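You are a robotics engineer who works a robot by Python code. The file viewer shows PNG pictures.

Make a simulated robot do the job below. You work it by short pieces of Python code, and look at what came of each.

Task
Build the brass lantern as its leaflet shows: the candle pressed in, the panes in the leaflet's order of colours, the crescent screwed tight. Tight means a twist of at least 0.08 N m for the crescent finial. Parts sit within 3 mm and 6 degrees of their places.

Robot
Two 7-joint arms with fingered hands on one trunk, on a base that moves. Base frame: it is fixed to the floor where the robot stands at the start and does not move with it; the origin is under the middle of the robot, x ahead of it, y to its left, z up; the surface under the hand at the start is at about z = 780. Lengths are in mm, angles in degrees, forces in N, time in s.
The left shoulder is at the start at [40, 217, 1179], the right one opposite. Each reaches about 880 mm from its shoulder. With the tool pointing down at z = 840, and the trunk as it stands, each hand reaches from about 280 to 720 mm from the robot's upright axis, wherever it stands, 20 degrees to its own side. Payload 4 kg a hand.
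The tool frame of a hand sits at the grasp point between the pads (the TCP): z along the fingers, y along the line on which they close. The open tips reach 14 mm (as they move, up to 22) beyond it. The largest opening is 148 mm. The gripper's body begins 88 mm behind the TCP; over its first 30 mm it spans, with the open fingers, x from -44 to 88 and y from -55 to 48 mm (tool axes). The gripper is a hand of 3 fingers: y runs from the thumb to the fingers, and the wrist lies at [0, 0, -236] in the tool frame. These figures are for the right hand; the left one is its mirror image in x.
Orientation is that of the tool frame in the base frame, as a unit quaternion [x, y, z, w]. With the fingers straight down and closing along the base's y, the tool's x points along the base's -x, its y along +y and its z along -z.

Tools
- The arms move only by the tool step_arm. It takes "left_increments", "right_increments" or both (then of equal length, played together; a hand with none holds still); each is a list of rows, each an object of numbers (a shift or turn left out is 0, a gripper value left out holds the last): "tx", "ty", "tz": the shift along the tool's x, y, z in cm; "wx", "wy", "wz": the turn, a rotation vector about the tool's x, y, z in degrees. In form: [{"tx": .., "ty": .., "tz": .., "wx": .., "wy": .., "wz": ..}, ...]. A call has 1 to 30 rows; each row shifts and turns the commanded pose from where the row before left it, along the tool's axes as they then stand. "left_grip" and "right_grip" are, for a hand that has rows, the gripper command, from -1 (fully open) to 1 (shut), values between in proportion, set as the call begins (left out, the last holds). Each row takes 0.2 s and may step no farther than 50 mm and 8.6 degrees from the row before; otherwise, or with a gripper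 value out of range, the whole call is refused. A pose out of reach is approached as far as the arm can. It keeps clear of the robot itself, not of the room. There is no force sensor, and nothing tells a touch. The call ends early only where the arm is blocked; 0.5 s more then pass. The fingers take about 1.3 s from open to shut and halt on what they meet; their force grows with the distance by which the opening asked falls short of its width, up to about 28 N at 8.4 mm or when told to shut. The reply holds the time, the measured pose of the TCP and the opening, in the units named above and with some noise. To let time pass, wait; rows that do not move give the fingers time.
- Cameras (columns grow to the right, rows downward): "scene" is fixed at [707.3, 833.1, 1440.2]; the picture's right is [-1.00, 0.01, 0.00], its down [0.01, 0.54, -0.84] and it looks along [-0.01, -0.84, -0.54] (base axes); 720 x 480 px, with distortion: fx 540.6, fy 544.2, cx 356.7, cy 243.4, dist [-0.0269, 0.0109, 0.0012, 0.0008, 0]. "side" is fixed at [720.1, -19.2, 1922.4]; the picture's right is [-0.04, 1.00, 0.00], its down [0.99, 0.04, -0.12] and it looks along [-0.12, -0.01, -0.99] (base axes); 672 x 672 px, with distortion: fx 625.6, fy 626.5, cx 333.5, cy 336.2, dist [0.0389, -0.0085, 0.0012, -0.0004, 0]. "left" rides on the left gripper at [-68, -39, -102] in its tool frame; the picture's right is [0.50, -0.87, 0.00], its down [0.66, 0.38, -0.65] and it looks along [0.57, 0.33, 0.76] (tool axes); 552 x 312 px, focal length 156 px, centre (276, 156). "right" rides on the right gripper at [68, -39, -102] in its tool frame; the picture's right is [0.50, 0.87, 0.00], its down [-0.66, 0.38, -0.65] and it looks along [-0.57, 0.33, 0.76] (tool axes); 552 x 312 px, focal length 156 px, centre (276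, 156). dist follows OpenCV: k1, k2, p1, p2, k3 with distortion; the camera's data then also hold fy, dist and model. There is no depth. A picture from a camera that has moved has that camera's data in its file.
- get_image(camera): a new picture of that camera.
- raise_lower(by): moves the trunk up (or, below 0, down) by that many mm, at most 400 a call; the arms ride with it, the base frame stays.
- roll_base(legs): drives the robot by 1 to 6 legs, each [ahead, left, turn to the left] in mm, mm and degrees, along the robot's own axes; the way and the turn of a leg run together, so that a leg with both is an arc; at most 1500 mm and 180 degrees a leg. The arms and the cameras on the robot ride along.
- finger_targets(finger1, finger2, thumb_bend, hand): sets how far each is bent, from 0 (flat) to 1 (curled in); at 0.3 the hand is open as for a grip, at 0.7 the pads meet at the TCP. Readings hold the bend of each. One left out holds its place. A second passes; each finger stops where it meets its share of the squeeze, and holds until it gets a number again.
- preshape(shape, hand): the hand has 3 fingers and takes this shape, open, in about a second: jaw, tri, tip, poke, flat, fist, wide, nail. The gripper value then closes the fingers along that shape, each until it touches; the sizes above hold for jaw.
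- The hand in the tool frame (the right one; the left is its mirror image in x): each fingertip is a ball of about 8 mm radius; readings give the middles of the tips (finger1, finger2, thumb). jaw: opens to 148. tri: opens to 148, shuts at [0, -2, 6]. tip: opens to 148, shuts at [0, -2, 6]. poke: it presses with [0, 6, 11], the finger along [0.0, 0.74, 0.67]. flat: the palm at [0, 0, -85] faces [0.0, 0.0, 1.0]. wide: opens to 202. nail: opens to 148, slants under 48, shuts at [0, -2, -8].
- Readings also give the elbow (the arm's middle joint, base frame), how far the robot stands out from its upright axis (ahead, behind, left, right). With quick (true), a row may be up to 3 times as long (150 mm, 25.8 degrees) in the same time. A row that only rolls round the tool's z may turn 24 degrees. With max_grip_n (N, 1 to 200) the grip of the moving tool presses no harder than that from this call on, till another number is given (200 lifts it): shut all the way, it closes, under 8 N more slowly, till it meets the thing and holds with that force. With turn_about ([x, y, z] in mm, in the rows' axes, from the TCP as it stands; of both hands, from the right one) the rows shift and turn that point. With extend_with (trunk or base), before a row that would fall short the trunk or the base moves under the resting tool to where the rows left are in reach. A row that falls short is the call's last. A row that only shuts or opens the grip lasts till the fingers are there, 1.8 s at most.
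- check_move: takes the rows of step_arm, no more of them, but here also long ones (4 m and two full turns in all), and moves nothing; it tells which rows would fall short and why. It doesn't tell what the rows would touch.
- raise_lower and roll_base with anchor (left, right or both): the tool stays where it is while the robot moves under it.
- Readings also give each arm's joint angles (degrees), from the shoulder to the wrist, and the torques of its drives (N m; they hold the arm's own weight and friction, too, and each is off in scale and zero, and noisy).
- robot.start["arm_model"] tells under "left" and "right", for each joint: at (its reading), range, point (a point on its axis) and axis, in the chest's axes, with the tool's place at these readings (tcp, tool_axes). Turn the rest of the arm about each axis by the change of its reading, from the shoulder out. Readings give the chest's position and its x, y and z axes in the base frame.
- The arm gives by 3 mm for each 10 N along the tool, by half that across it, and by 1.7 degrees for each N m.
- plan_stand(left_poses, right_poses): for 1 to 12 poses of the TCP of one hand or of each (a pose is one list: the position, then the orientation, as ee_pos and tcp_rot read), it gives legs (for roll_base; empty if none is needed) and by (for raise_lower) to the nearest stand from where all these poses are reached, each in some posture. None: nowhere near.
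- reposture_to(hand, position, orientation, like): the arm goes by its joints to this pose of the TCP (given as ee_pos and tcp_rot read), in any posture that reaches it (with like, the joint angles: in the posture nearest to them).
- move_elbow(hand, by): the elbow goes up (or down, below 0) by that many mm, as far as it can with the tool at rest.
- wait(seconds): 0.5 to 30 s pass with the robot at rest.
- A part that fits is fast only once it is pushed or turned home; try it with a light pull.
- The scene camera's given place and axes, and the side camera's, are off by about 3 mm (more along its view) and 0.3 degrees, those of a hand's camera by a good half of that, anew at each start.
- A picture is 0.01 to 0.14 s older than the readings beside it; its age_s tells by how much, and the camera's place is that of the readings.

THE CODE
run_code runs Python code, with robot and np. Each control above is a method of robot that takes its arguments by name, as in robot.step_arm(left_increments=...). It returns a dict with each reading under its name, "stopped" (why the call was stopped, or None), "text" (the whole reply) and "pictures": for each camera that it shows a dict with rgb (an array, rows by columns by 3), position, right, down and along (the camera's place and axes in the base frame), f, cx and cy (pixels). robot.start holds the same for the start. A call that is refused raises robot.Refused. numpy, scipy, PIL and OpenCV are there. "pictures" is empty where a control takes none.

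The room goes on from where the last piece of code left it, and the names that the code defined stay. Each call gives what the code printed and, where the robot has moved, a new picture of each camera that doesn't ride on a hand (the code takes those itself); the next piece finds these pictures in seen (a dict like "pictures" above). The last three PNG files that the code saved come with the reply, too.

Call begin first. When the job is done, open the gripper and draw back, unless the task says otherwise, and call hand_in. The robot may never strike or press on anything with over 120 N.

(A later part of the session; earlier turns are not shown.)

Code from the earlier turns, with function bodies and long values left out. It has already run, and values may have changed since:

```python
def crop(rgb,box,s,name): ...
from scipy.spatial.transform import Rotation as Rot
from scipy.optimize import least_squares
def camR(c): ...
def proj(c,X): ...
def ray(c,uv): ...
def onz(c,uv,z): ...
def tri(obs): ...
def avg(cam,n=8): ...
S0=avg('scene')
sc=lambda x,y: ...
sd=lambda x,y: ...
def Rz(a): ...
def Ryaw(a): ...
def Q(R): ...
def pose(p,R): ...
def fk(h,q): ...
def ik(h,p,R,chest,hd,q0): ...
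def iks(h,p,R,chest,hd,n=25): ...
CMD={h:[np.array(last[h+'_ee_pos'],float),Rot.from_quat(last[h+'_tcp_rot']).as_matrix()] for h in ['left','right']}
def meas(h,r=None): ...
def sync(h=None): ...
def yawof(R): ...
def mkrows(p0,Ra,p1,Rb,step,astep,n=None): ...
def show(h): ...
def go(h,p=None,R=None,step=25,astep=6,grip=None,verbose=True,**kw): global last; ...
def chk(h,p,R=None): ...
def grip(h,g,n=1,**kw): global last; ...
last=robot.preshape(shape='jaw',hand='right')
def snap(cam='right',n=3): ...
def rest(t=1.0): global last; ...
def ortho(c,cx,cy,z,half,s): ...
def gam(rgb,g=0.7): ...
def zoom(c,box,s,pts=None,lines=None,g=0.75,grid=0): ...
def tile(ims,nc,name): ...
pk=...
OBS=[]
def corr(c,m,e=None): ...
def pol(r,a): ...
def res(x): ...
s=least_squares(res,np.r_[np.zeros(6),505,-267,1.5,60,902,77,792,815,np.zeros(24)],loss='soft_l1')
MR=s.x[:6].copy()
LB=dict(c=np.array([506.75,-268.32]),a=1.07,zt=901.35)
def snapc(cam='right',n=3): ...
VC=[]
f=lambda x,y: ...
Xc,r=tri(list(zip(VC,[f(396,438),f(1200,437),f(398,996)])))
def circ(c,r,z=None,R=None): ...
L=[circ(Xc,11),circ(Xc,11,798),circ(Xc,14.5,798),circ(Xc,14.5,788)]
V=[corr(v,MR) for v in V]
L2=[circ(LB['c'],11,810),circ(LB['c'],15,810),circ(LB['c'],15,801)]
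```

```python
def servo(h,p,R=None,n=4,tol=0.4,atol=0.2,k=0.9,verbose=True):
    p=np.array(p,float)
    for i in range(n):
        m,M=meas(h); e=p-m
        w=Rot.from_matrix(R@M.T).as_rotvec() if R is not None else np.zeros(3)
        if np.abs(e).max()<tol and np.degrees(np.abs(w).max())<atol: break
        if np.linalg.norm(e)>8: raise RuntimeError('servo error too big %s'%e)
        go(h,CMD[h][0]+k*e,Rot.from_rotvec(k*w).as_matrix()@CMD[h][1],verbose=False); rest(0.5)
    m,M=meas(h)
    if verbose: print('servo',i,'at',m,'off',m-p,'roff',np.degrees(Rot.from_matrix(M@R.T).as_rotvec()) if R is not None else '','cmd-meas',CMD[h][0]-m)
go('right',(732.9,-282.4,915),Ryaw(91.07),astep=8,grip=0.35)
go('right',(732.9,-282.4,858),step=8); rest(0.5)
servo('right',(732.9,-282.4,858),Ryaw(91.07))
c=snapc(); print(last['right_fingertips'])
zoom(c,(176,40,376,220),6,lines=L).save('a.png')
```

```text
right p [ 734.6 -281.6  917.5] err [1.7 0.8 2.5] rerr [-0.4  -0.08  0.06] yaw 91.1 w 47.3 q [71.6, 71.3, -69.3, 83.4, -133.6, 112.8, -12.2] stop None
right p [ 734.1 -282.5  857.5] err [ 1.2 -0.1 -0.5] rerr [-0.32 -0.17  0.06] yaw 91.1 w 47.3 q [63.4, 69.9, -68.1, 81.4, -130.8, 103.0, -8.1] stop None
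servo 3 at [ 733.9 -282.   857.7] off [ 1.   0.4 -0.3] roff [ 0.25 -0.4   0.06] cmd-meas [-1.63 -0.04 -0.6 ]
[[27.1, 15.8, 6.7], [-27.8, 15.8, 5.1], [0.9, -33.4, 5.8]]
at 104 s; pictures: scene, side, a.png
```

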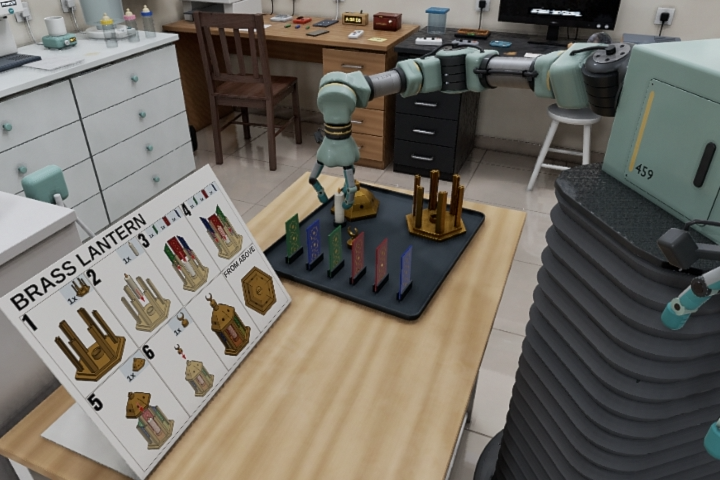

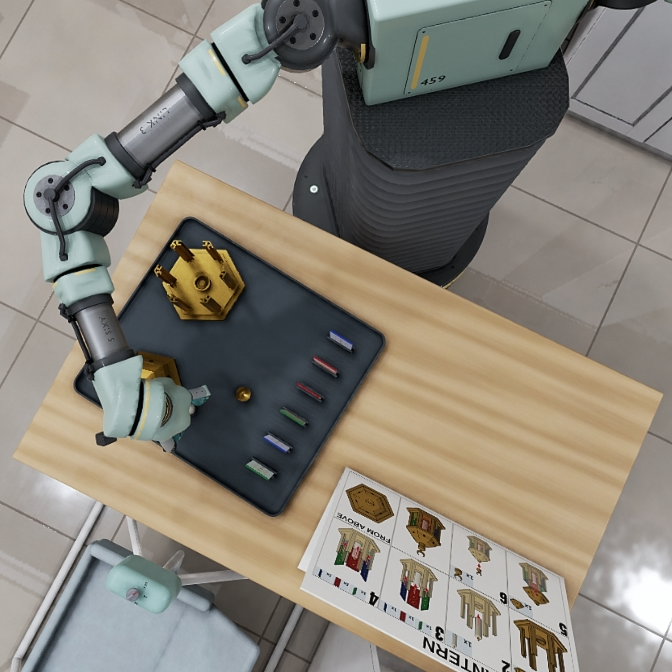

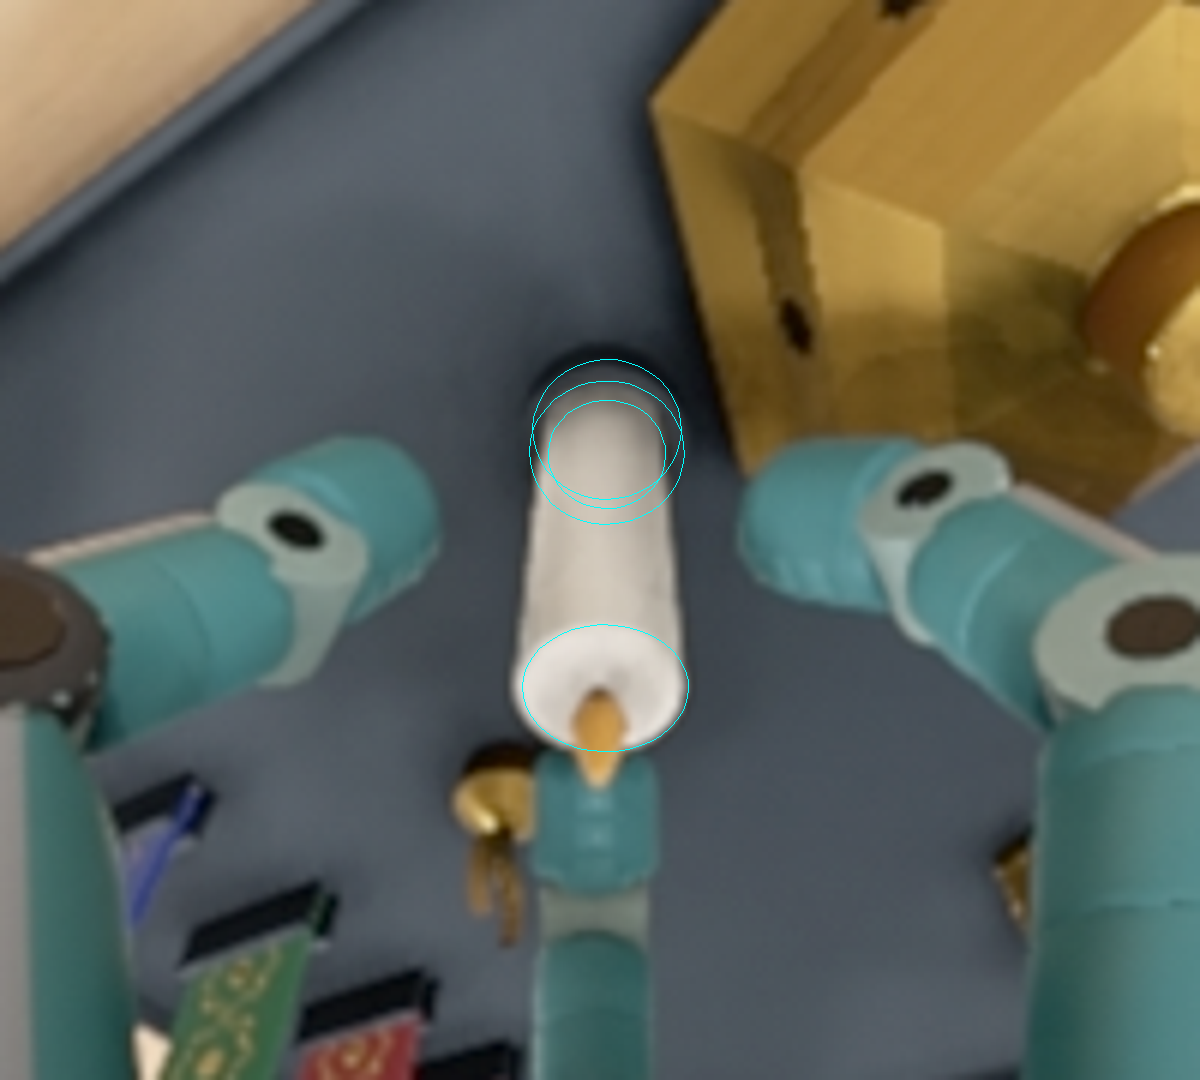

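```python
grip('right',1.0,max_grip_n=6); show('right')
grip('right',1.0,max_grip_n=20); show('right')
c1=snapc()
pg,Rg=meas('right')
go('right',CMD['right'][0]+[0,0,25],step=4); rest(0.5)
c2=snapc()
go('right',CMD['right'][0]+[0,0,50],step=10); rest(0.5); print(last['right_fingertips'],last['right_width'])
c3=snapc()
tile([zoom(c,(226,70,326,190),6) for c in (c1,c2,c3)],3,'a.png')
```

```text
grip 1.0 w 18.2 [0.66, 0.65, 0.65] [[13.7, 7.3, 6.4], [-15.5, 9.1, 6.6], [-0.4, -16.4, 6.4]] None
right p [ 734.  -282.2  857.4] err [ 1.73 -0.16  0.3 ] rerr [-0.05 -0.11  0.22] yaw 91.1 w 18.2 q [62.8, 70.3, -67.7, 81.8, -130.1, 102.1, -7.7] stop None
grip 1.0 w 17.5 [0.67, 0.65, 0.65] [[12.5, 6.9, 5.7], [-15.0, 8.6, 5.2], [0.5, -15.3, 5.2]] None
right p [ 733.9 -282.1  857.5] err [ 1.63 -0.06  0.4 ] rerr [-0.05 -0.11  0.22] yaw 91.1 w 17.5 q [62.8, 70.3, -67.7, 81.8, -130.1, 102.1, -7.7] stop None
right p [ 733.2 -281.4  883.2] err [0.93 0.64 1.1 ] rerr [-0.05 -0.11  0.22] yaw 91.1 w 17.3 q [66.1, 71.1, -68.0, 83.0, -131.1, 106.3, -9.2] stop None
right p [ 734.3 -281.8  934.4] err [2.03 0.24 2.3 ] rerr [ 0.11 -0.11  0.22] yaw 91.1 w 17.3 q [73.6, 71.8, -69.2, 83.9, -133.9, 115.2, -13.3] stop None
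[[12.2, 7.4, 6.2], [-15.0, 8.6, 5.2], [0.5, -15.3, 5.2]] 17.7
at 111 s; pictures: scene, side, a.png
```

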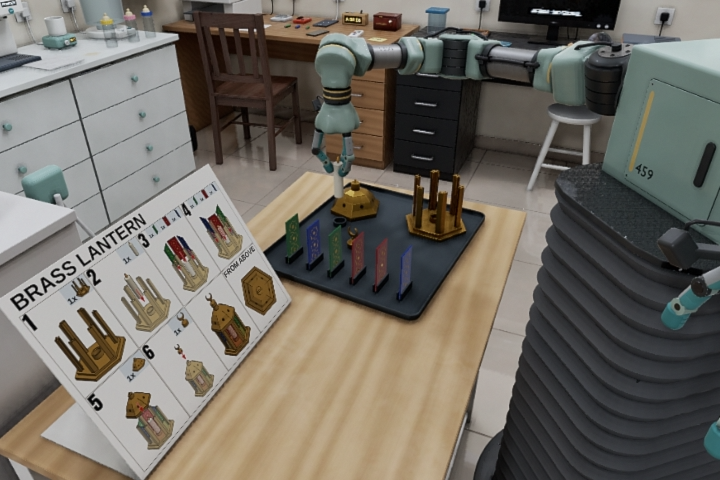

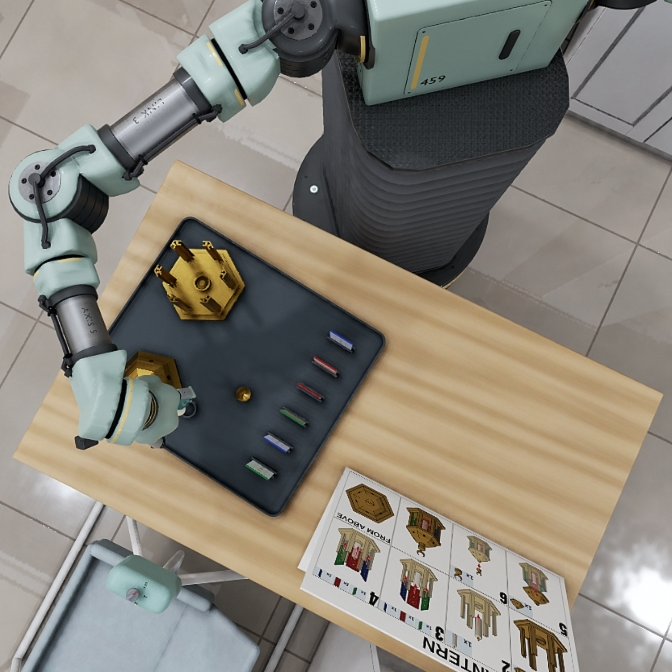

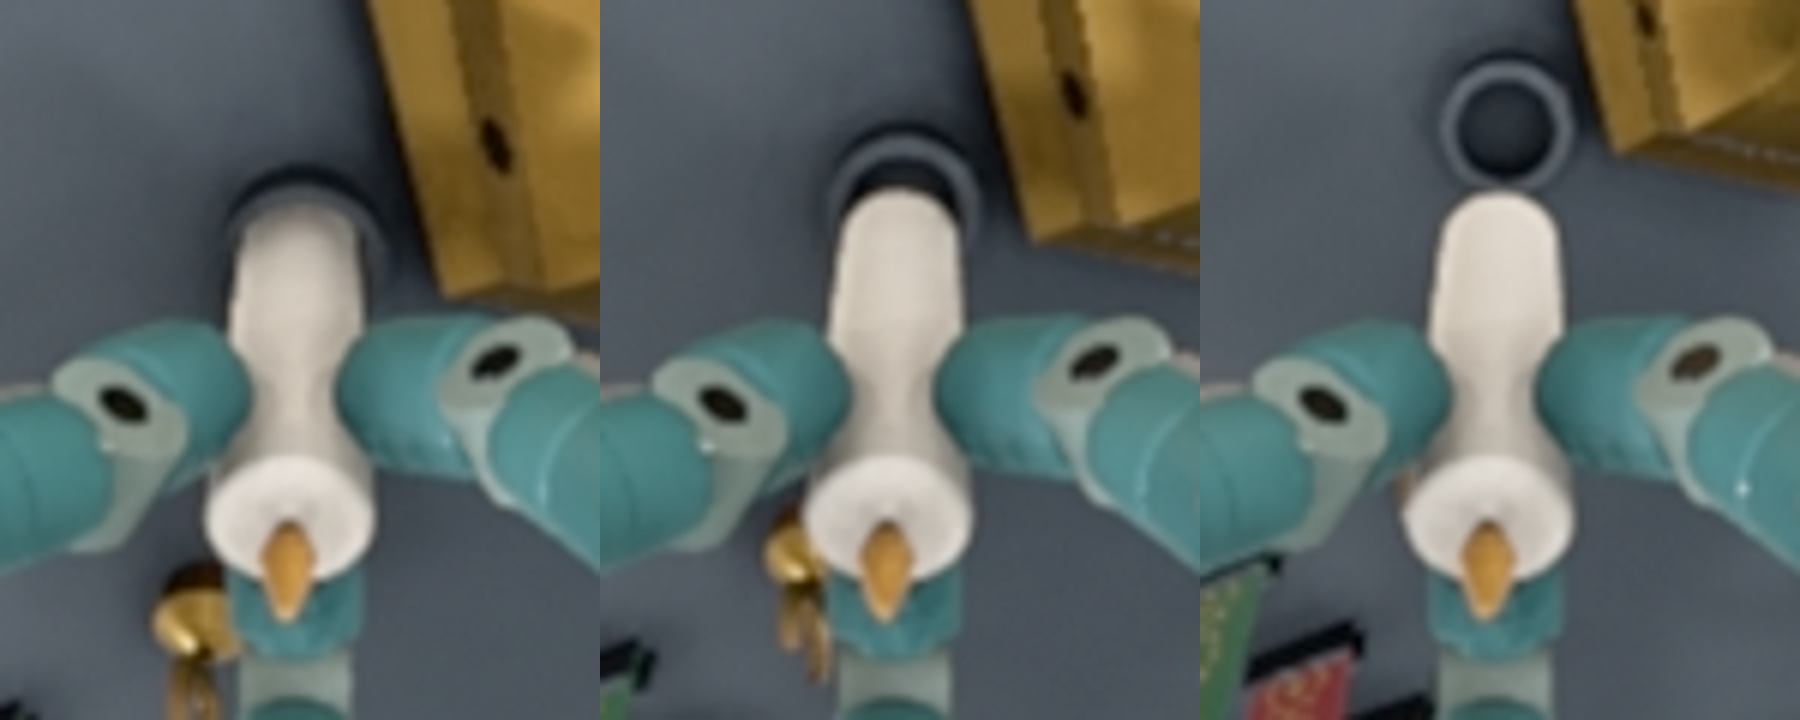

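```python
go('right',(733,-282,1000),verbose=False)
go('right',(670,-230,1050),verbose=False)
RO=[]
for y in [1,61,121,181]:
    go('right',None,Ryaw(y),astep=8,verbose=False); rest(); show('right')
    c=snap('scene',4); c['tp'],c['tR']=meas('right'); RO.append(c)
u=proj(RO[0],RO[0]['tp'])[0].astype(int); print(u)
tile([zoom(c,(u[0]-20,u[1]-15,u[0]+20,u[1]+45),10,g=1) for c in RO],4,'a.png')
```

```text
right p [ 672.5 -228.5 1050.7] err [2.5 1.5 0.7] rerr [-0.23  0.34  0.26] yaw 1.3 w 17.7 q [84.7, 73.9, -64.8, 101.8, -143.1, 142.5, 76.1] stop None
right p [ 672.1 -228.6 1050.9] err [2.1 1.4 0.9] rerr [ 0.08  0.31 -0.07] yaw 60.9 w 17.2 q [91.5, 75.0, -74.5, 102.1, -136.5, 135.5, 21.0] stop None
right p [ 671.6 -229.  1051.8] err [1.6 1.  1.8] rerr [-0.24  0.27 -0.23] yaw 120.8 w 17.2 q [98.0, 75.2, -82.6, 102.0, -133.1, 132.0, -36.5] stop None
right p [ 672.  -229.  1052.5] err [2.  1.  2.5] rerr [-0.35  0.23 -0.2 ] yaw -179.2 w 18.0 q [103.5, 75.3, -89.5, 102.1, -130.1, 128.7, -94.5] stop None
[366 122]
at 127 s; pictures: scene, side, a.png
```

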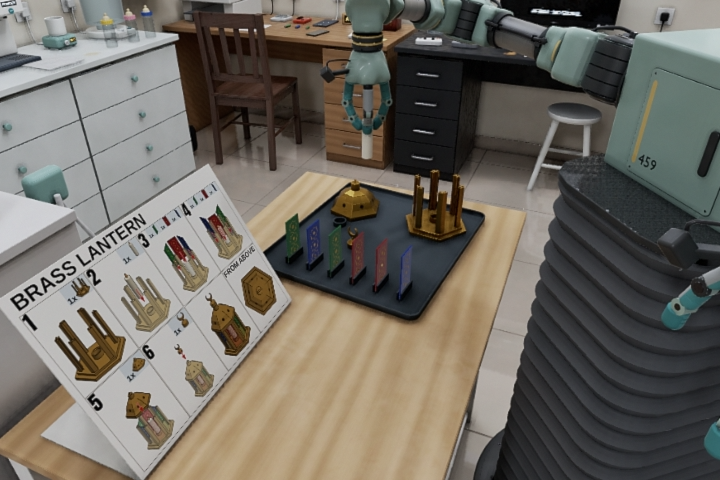

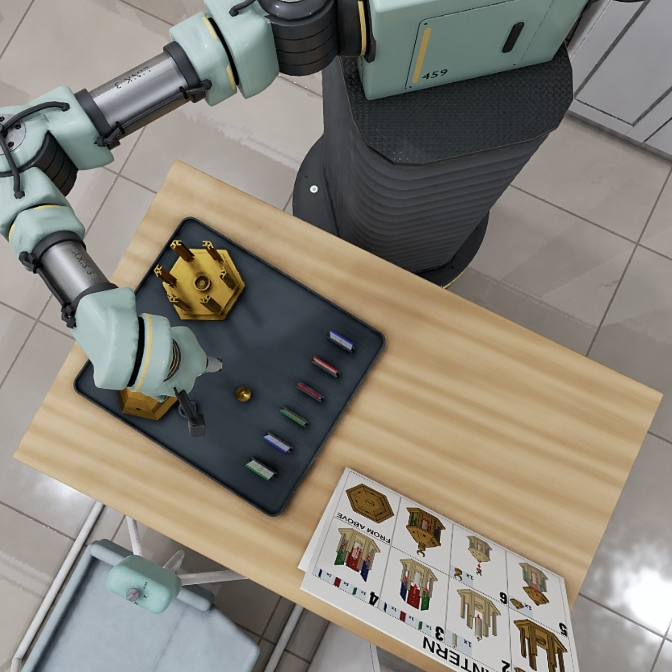

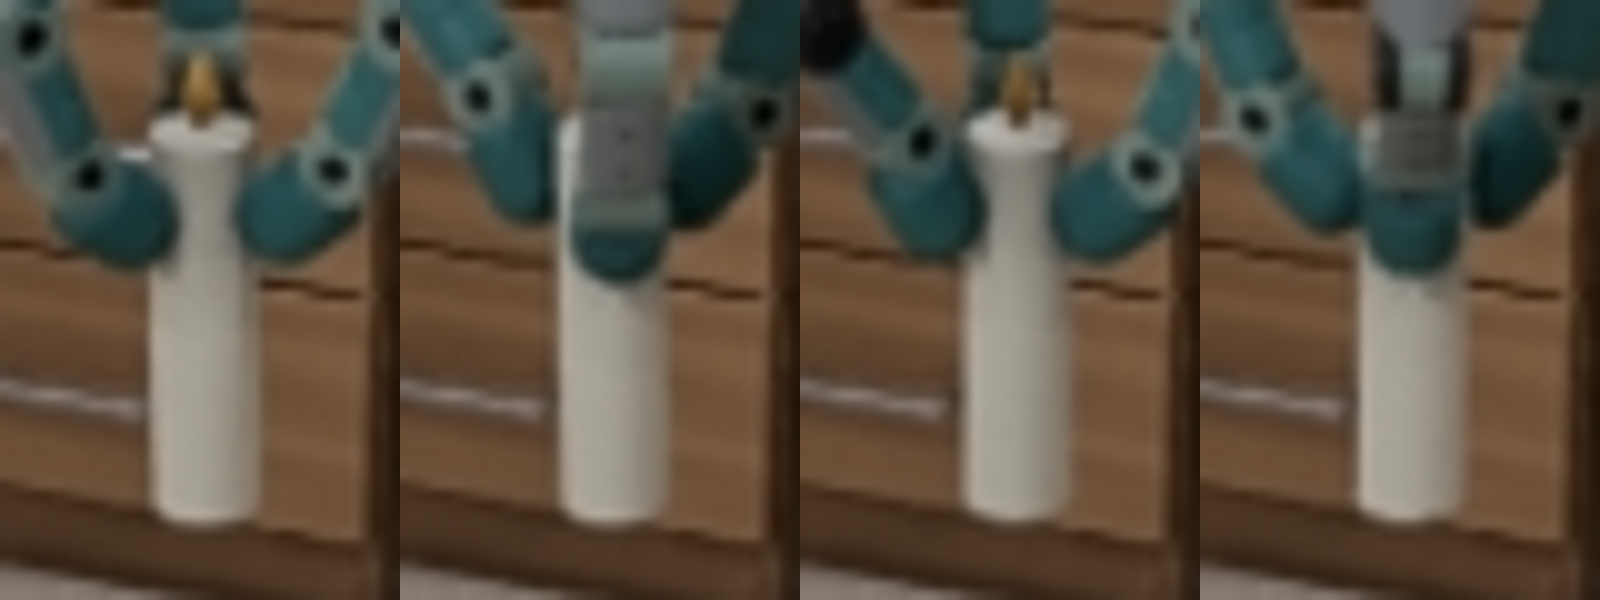

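```python
def edges_row(prof,lo,hi):
    g=np.diff(prof); i=np.argmax(g[lo[0]:lo[1]])+lo[0]; j=np.argmin(g[hi[0]:hi[1]])+hi[0]
    def cen(k,s):
        w=np.clip(s*g[k-2:k+3],0,None); return (w*np.arange(k-2,k+3)).sum()/w.sum()+1
    return cen(i,1),cen(j,-1)
for zt,rows in [(62,range(151,156)),(28,range(138,141))]:
    A=[];b=[]
    for c in RO:
        pr=c['rgb'][list(rows),:,2].astype(float).mean(0)
        l,r=edges_row(pr,(358,366),(368,376))
        X=c['tp']+c['tR']@[0,0,zt]; u0=proj(c,X)[0]
        J=[proj(c,X+c['tR'][:,k])[0][0]-u0[0] for k in (0,1)]
        A.append(J+[1]); b.append((l+r)/2-u0[0]); print(zt,l,r,u0)
    x=np.linalg.lstsq(np.array(A),np.array(b),rcond=None)[0]; print(x,np.array(A)@x-b)
c4=snapc()
f=lambda x,y:np.array((226+x%600/6,70+y/6))
def ontool(c,uv,zt):
    v=c['tR'].T@ray(c,uv); o=c['tR'].T@(c['position']-c['tp']); return o+v*(zt-o[2])/v[2]
for zt in (-10,-8.5,-7): print(ontool(c3,f(1489,521),zt))
for zt in (68,70,72): print(ontool(c3,f(1502,191),zt),ontool(c3,f(1502,191),zt)+11*np.array([-.866,.5,0]))
```

```text
62 361.35387673956257 371.63692307692304 [366.7  150.69]
62 362.10039370078744 372.5280528052805 [366.88 150.65]
62 362.4243027888446 372.6910828025478 [367.09 150.1 ]
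62 361.7514563106796 371.9036827195467 [366.88 149.77]
[-0.21  1.41 -0.13] [ 0.01 -0.02  0.02 -0.01]
28 360.9962264150944 371.21951219512187 [366.77 135.35]
28 361.85357142857146 372.34131736526945 [366.95 135.27]
28 362.4424460431654 372.5026455026455 [367.18 134.75]
28 361.84229390680997 372.31182795698925 [366.98 134.42]
[-0.74  1.17 -0.28] [ 0.05 -0.09  0.09 -0.05]
[  1.25  -0.91 -10.  ]
[ 0.11 -0.28 -8.5 ]
[-1.04  0.35 -7.  ]
[12.46 -5.4  68.  ] [ 2.94  0.1  68.  ]
[11.78 -5.   70.  ] [ 2.25  0.5  70.  ]
[11.1 -4.6 72. ] [ 1.57  0.9  72.  ]
at 127 s; pictures: none, as the robot has not moved
```

```python
go('right',None,Ryaw(91.07),astep=8,verbose=False)
go('right',(600,-250,1010),verbose=False)
go('right',(508.2,-268.3,1005),verbose=False)
go('right',(508.2,-268.3,940),step=12); 
go('right',(508.2,-268.3,892),step=8); rest(0.5)
servo('right',(508.2,-268.3,892),Ryaw(91.07),n=5,tol=0.5,atol=0.3,k=0.7)
c=snapc()
def postlines(LB):
    out=[]
    for k in range(6):
        a=LB['a']+60*k; n=pol(1,a); t=pol(1,a+90); C=np.r_[LB['c'],LB['zt']]
        for s in (1,-1):
            out.append(np.array([C+n*51.9+t*s*29.95,C+n*51.9+t*s*18]))
    return out
L2=[circ(LB['c'],11,809),circ(LB['c'],15,809)]+postlines(LB)
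zoom(c,(196,30,356,210),7,lines=L2).save('a.png')
```

```text
right p [ 509.4 -269.   941.8] err [ 1.2 -0.7  1.8] rerr [-0.33  0.32  0.06] yaw 91.1 w 17.7 q [79.6, 102.0, -81.2, 133.7, -123.2, 106.4, 11.9] stop None
right p [ 509.  -269.7  895. ] err [ 0.8 -1.4  3. ] rerr [-0.33  0.32  0.06] yaw 91.1 w 17.7 q [75.8, 100.9, -88.6, 132.8, -125.3, 94.9, 17.8] stop None
servo 4 at [ 508.1 -268.2  892.4] off [-0.1  0.1  0.4] roff [ 0.24 -0.08 -0.42] cmd-meas [-1.58  0.25 -2.78]
at 144 s; pictures: scene, side, a.png
```

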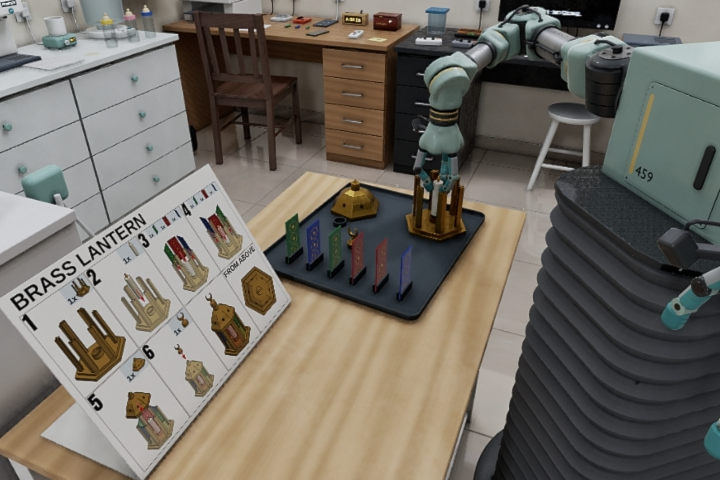

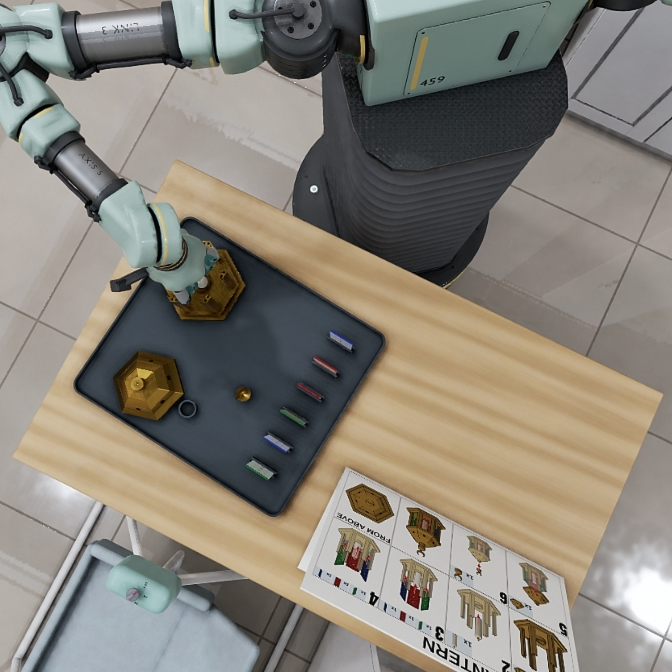

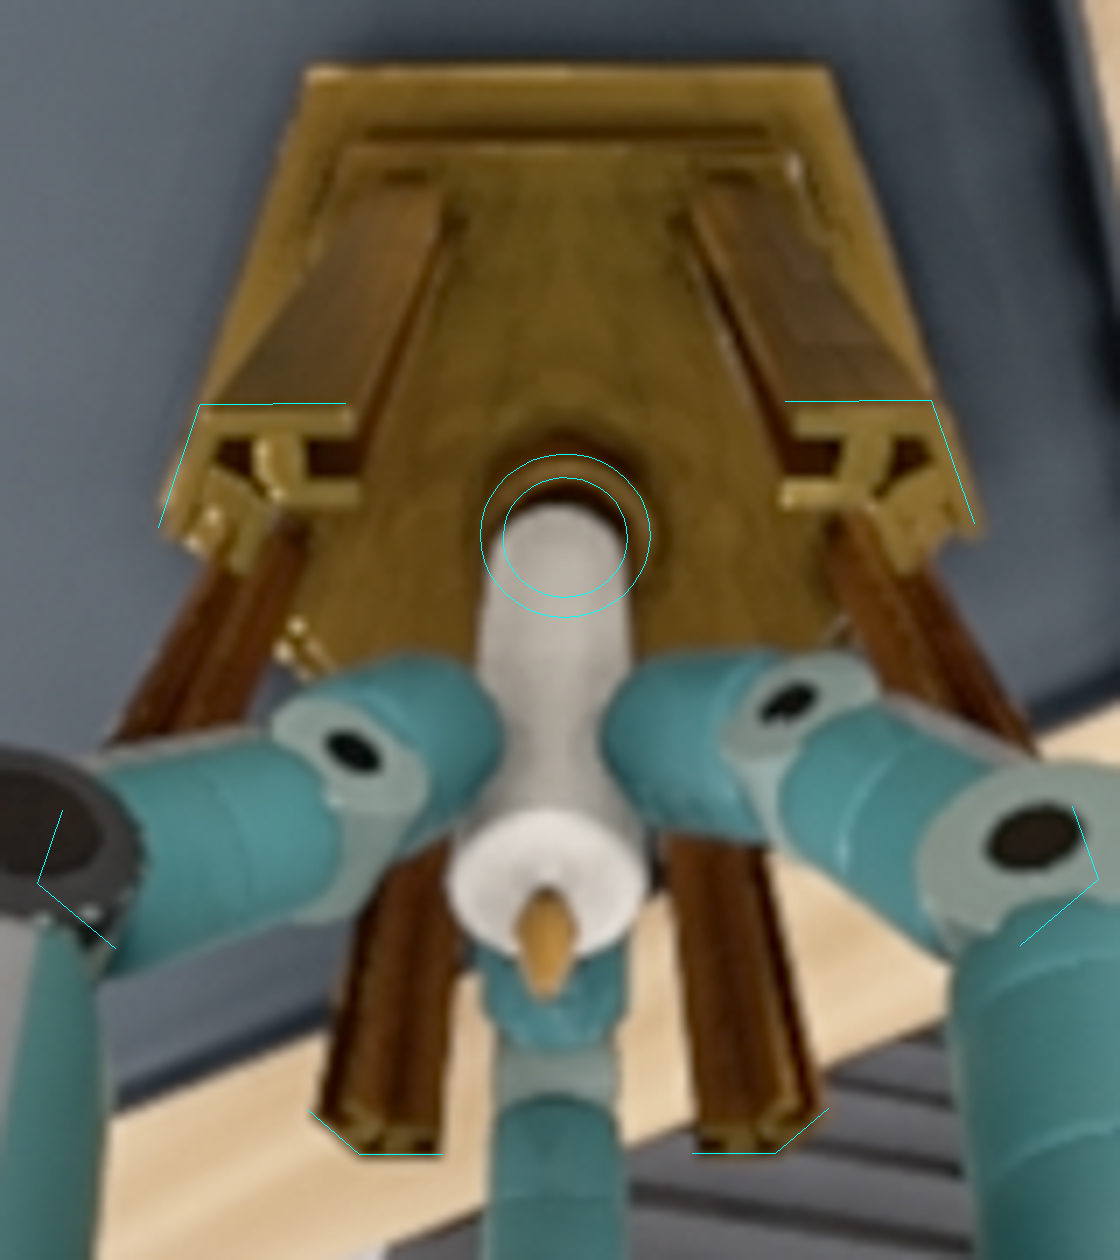

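```python
def jac(h):
    q=np.array(last[h+'_joint angles']); p,R,_=fk(h,q); A=np.array(last['chest axes']).T; J=np.zeros((6,7))
    for i in range(7):
        d=q.copy(); d[i]+=0.01; p2,R2,_=fk(h,d)
        J[:3,i]=A@(p2-p)/1000/np.radians(0.01); J[3:,i]=A@Rot.from_matrix(R2@R.T).as_rotvec()/np.radians(0.01)
    return J
def tau(h): return np.array(last[h+'_joint torques'])
def wrench(h,t0):
    J=jac(h); W=np.diag(1/np.array([1,1,.7,.5,.15,.15,.1]))
    return -np.linalg.lstsq(W@J.T,W@(tau(h)-t0),rcond=None)[0]
def stepz(h,dz,n,lim=2.5,t0=None,dxy=(0,0)):
    t0=tau(h) if t0 is None else t0; e0=meas(h)[0]-CMD[h][0]
    for i in range(n):
        go(h,CMD[h][0]+[dxy[0],dxy[1],dz],step=2.5,verbose=False)
        m,M=meas(h); e=m-CMD[h][0]-e0; w=wrench(h,t0)
        print(m,'give',e,'F',w[:3].round(1),'M',w[3:],last[h+'_width'],'tipz',[t[2] for t in last[h+'_fingertips']])
        if e[2]>lim: break
    return t0
go('right',CMD['right'][0]+[-0.95,-0.57,-4],step=3); rest(0.5)
c=snapc(); a=zoom(c,(236,70,316,190),7,lines=L2)
t0=stepz('right',-2,6,lim=2)
c=snapc(); tile([a,zoom(c,(236,70,316,190),7,lines=L2)],2,'a.png')
```

```text
right p [ 506.5 -269.   888.1] err [ 0.93 -0.48  2.48] rerr [-0.04  0.14 -0.14] yaw 90.6 w 17.7 q [75.3, 101.5, -89.7, 132.9, -125.1, 92.6, 19.0] stop None
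[ 505.9 -268.1  886. ] give [-0.6  0.9 -0.1] F [-0.8 -1.1  0.8] M [ 0.31 -0.22  0.01] 17.9 tipz [6.5, 5.2, 5.2]
[ 506.7 -268.2  885.5] give [0.2 0.8 1.4] F [-0.9 -1.4  1.2] M [ 0.33 -0.19 -0.  ] 17.9 tipz [6.5, 5.2, 5.2]
[ 506.9 -268.6  882.7] give [0.4 0.4 0.6] F [-0.1 -2.   2.1] M [ 0.29 -0.02 -0.02] 17.9 tipz [6.5, 5.2, 5.2]
[ 507.3 -268.8  879.3] give [ 0.8  0.2 -0.8] F [2.2 0.2 1.7] M [-0.2   0.53 -0.09] 17.9 tipz [6.5, 5.2, 5.2]
[ 507.4 -269.3  877.1] give [ 0.9 -0.3 -1. ] F [-0.4 -1.9 -0.1] M [ 0.38 -0.13 -0.03] 17.9 tipz [6.5, 5.2, 5.2]
[ 507.9 -267.   876.9] give [1.4 2.  0.8] F [-0.3 -3.5 -0. ] M [ 0.7  -0.08 -0.02] 17.9 tipz [6.5, 5.2, 5.2]
at 151 s; pictures: scene, side, a.png
```

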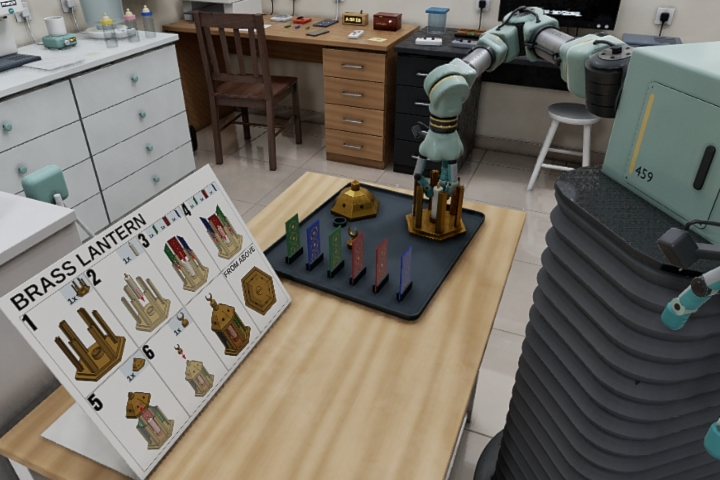

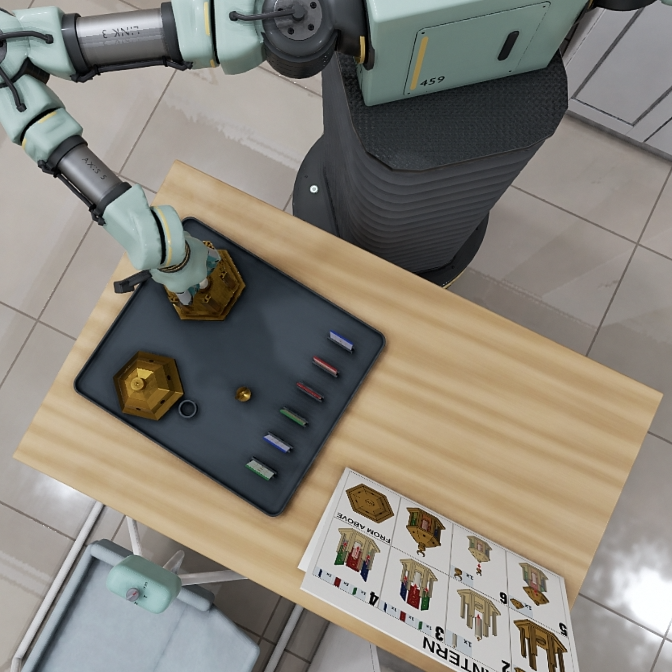

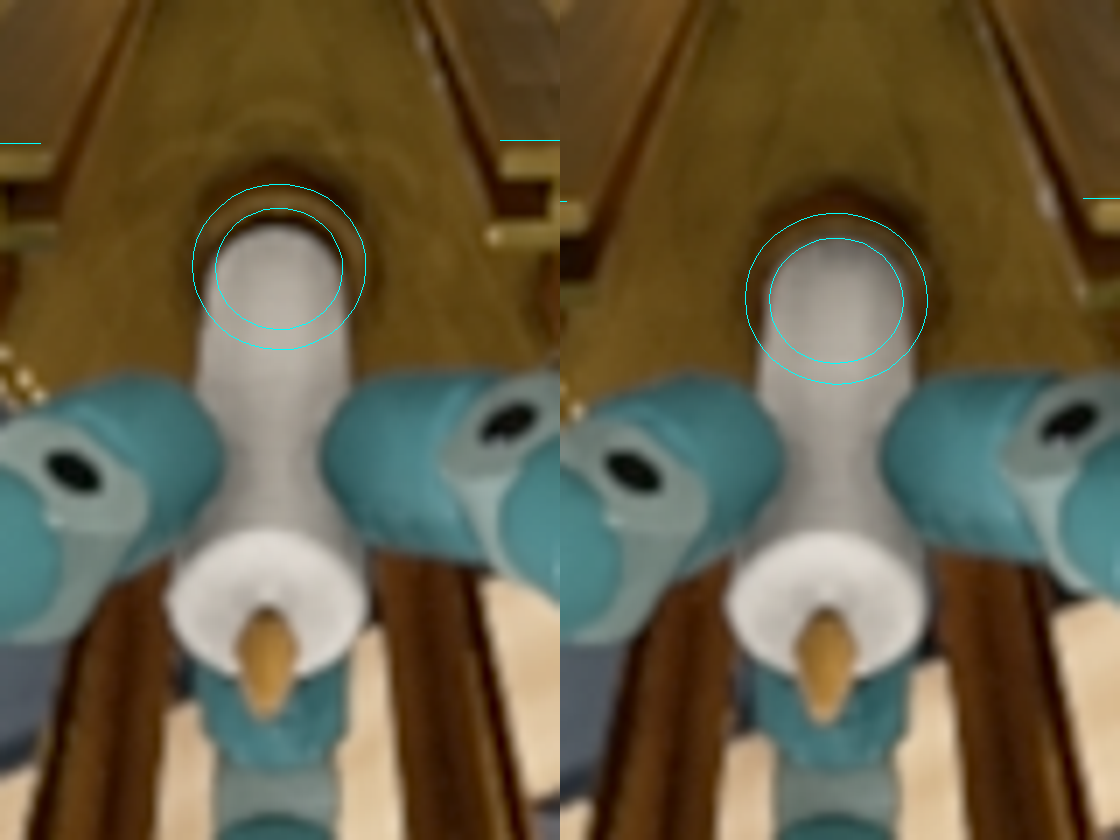

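```python
t0=stepz('right',-1.5,8,lim=3.5,t0=t0)
c=snapc(); zoom(c,(196,30,356,210),7,lines=L2).save('a.png')
```

```text
[ 505.2 -268.3  874.4] give [-2.7 -1.3 -1. ] F [ 2.7 -1.6  0.8] M [0.18 0.69 0.  ] 17.9 tipz [6.5, 5.2, 5.2]
[ 505.6 -268.8  873.2] give [-2.3 -1.8 -0.7] F [ 0.7 -1.3 -0.9] M [ 0.26  0.09 -0.04] 17.9 tipz [6.5, 5.2, 5.2]
[ 505.6 -269.2  873. ] give [-2.3 -2.2  0.6] F [ 0.8 -3.5  1.3] M [0.54 0.14 0.  ] 17.6 tipz [6.5, 5.3, 5.2]
[ 505.5 -269.1  872.7] give [-2.4 -2.1  1.8] F [-2.3 -3.1  7.1] M [-0.05 -0.47 -0.04] 18.0 tipz [6.5, 5.3, 5.2]
[ 506.2 -269.1  872. ] give [-1.7 -2.1  2.6] F [-2.8 -4.4  9.3] M [ 0.17 -0.18 -0.06] 18.5 tipz [6.5, 5.3, 5.2]
[ 505.9 -269.2  871.6] give [-2.  -2.2  3.7] F [ 2.  -1.8 10.5] M [-0.25  1.01 -0.01] 18.9 tipz [5.0, 5.3, 5.2]
at 156 s; pictures: scene, side, a.png
```

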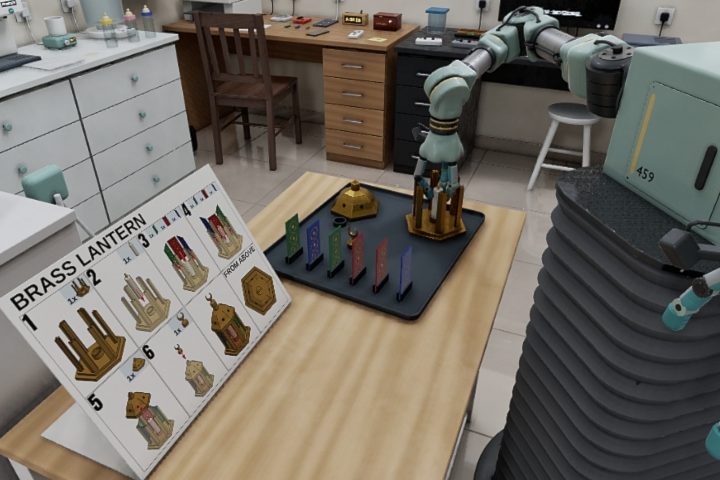

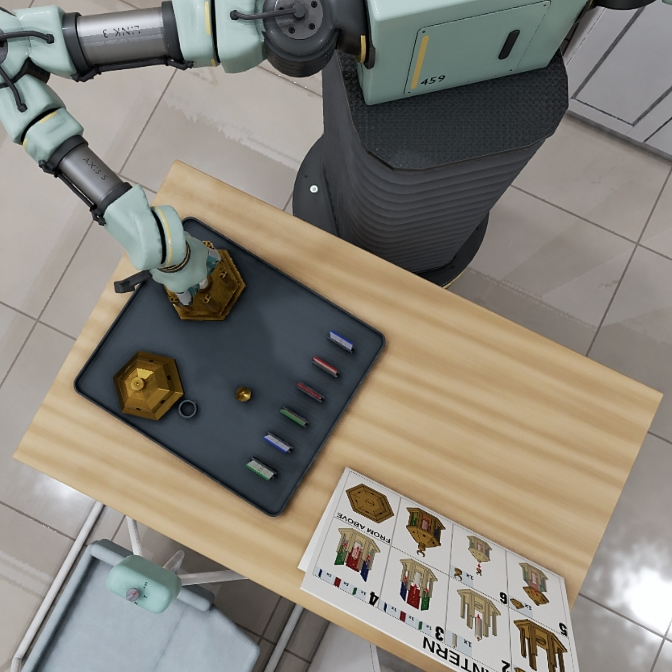

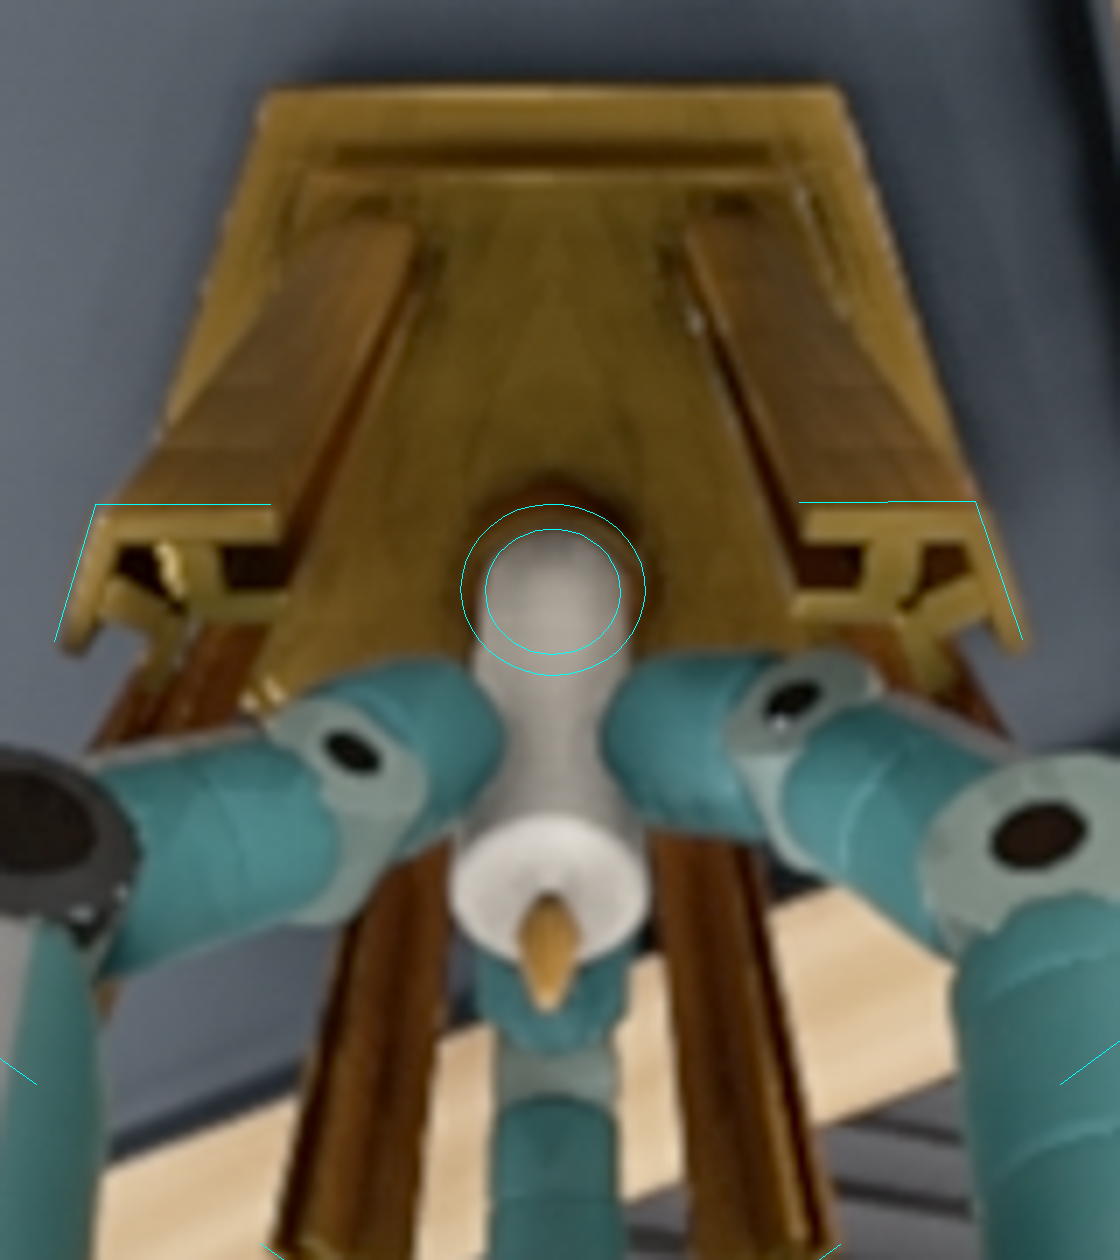

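```python
grip('right',1.0,max_grip_n=28); show('right')
t0=stepz('right',-1.2,6,lim=5,t0=t0)
c=snapc(); zoom(c,(196,30,356,210),7,lines=L2).save('a.png')
```

```text
grip 1.0 w 18.7 [0.67, 0.66, 0.65] [[13.5, 7.0, 5.0], [-14.1, 9.2, 5.3], [0.5, -15.3, 5.2]] None
right p [ 506.1 -269.2  871.5] err [ 0.53 -0.68  6.88] rerr [-0.12 -0.11 -0.14] yaw 90.6 w 18.7 q [73.8, 100.7, -92.1, 132.2, -126.1, 88.5, 21.2] stop None
[ 507.9 -269.3  872.2] give [ 1.8 -0.1  1.9] F [ 0.5 -5.  13.3] M [ 0.15  0.38 -0.05] 19.0 tipz [5.0, 5.3, 5.2]
[ 508.1 -269.2  872. ] give [2.  0.  2.9] F [-3.4 -5.1 16.2] M [-0.12 -0.22 -0.02] 19.2 tipz [5.0, 5.3, 3.8]
[ 508.1 -269.2  871.8] give [2.  0.  3.9] F [ 0.2 -2.4 18.8] M [-0.5   0.63 -0.12] 19.3 tipz [5.0, 5.3, 3.8]
[ 508.  -269.1  871.7] give [1.9 0.1 5. ] F [-0.5 -6.5 18.9] M [ 0.05  0.43 -0.02] 19.2 tipz [5.0, 4.2, 3.8]
at 159 s; pictures: scene, side, a.png
```

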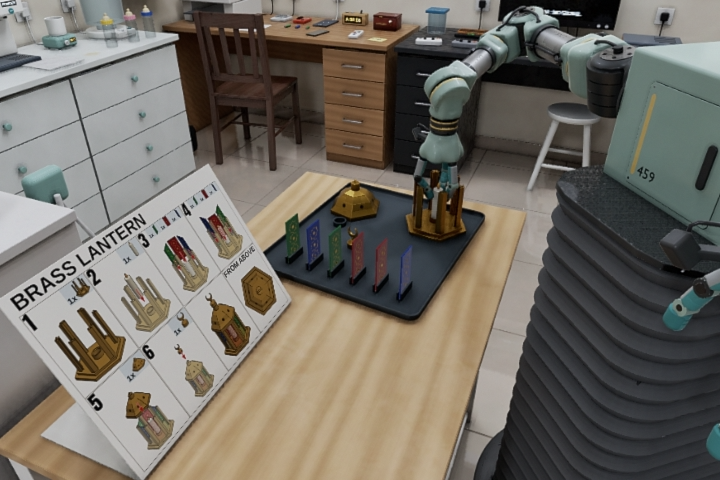

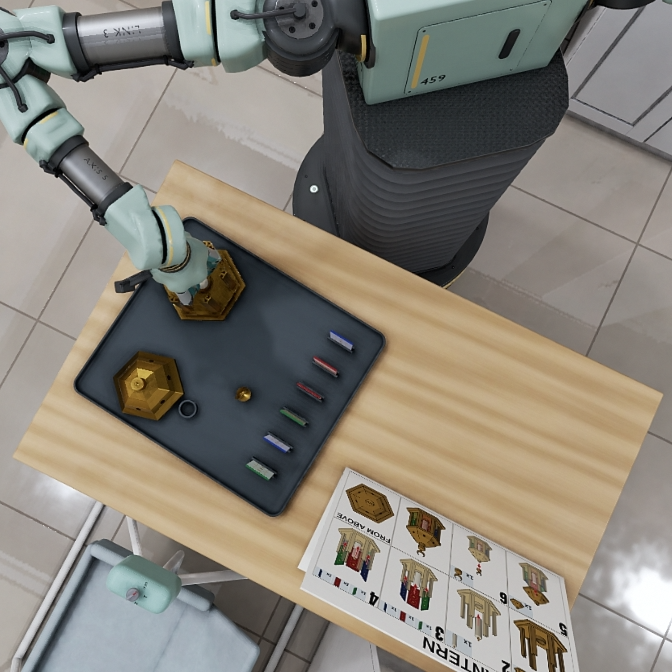

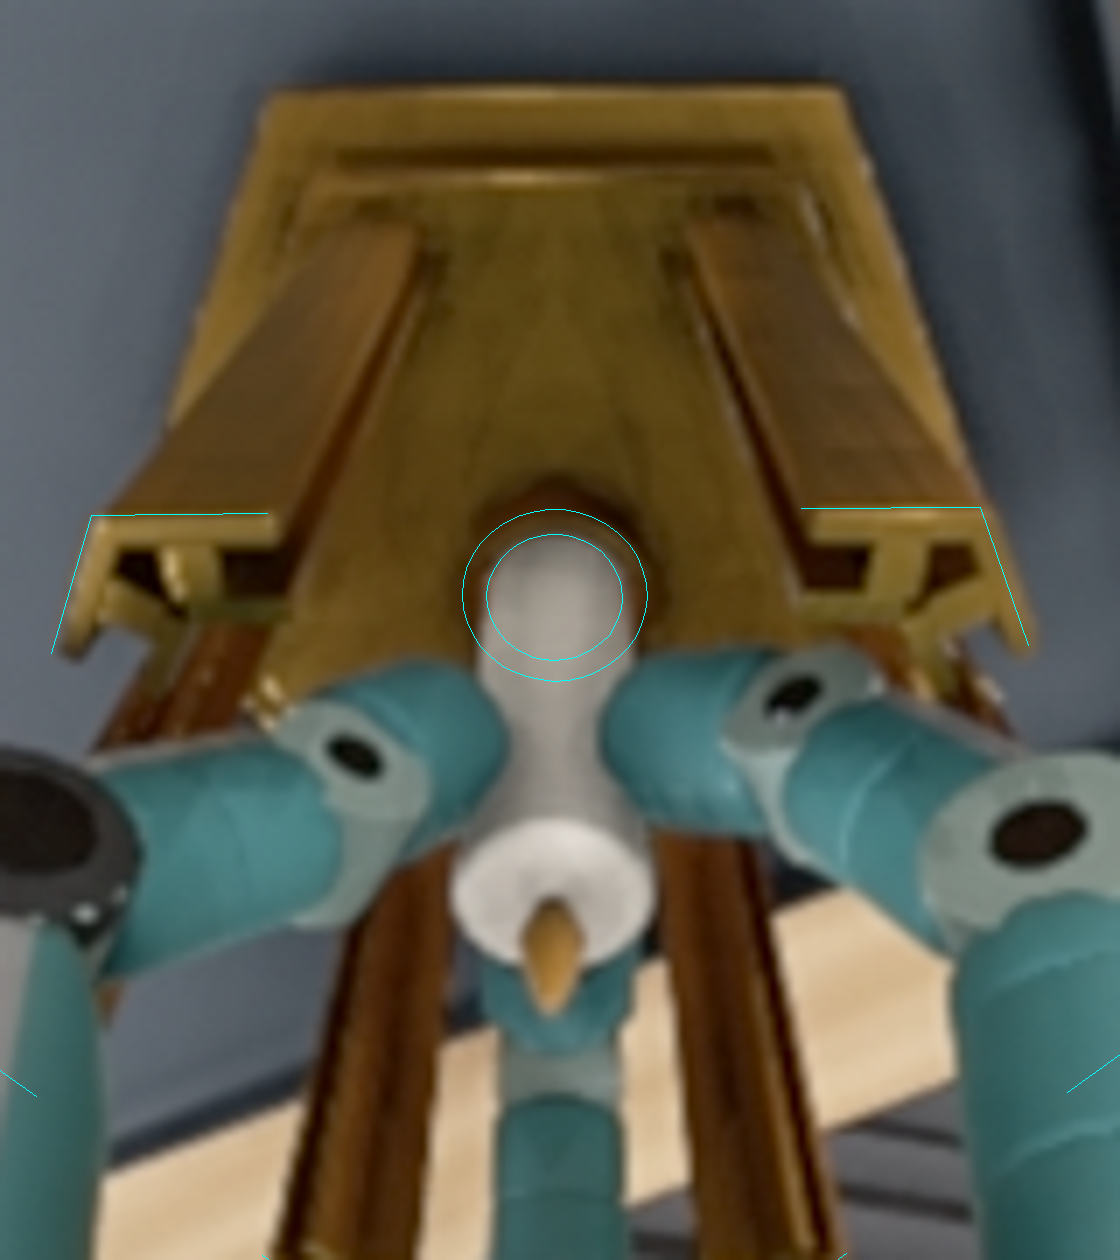

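```python
ca=c
t0=stepz('right',-1.2,2,lim=5,t0=t0)
go('right',CMD['right'][0]+[0,0,10],step=2.5); rest(0.5); cb=snapc(); sb=snap('scene'); print(wrench('right',t0))
for i in range(3):
    go('right',CMD['right'][0]+[0,0,2.5],step=2.5); print(wrench('right',t0))
rest(0.5); cc=snapc(); scn=snap('scene')
tile([zoom(c,(216,30,336,190),5,lines=L2) for c in (ca,cb,cc)],3,'a.png')
tile([zoom(c,(400,160,472,250),10) for c in (sb,scn)],2,'b.png')
```

```text
[ 506.3 -268.4  871.2] give [-1.7  0.7  0.7] F [-0.7 -1.3 21. ] M [-1.05  0.4  -0.15] 19.3 tipz [5.0, 4.2, 3.8]
[ 506.3 -268.4  871.1] give [-1.7  0.7  1.8] F [-2.1 -3.6 24.7] M [-0.45  0.23 -0.05] 19.4 tipz [5.0, 4.2, 3.8]
right p [ 506.2 -269.   872.4] err [ 0.63 -0.48  4.98] rerr [-0.12  0.06 -0.14] yaw 90.6 w 19.3 q [73.4, 100.7, -91.8, 132.2, -126.0, 88.6, 21.2] stop None
[ 1.36 -0.27  5.98 -0.39  0.47 -0.01]
right p [ 506.1 -269.1  872.7] err [ 0.53 -0.58  2.78] rerr [-0.12  0.06  0.02] yaw 90.8 w 19.0 q [73.4, 100.8, -91.7, 132.3, -126.0, 88.7, 21.1] stop None
[ 2.6  -0.45 -0.41  0.04  0.54 -0.07]
right p [ 507.4 -269.1  873.1] err [ 1.83 -0.58  0.68] rerr [ 0.04  0.22 -0.14] yaw 90.6 w 18.7 q [73.4, 100.8, -91.4, 132.3, -125.8, 88.9, 20.9] stop None
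[ 0.13  0.14 -5.5   0.37  0.4  -0.05]
right p [ 507.  -268.1  876.9] err [1.43 0.42 1.98] rerr [-0.28  0.06  0.02] yaw 90.8 w 18.8 q [73.6, 100.9, -90.7, 132.6, -125.7, 89.8, 20.6] stop None
[ 1.16 -0.55 -1.87  0.11  0.17 -0.06]
at 164 s; pictures: scene, side, a.png, b.png
```

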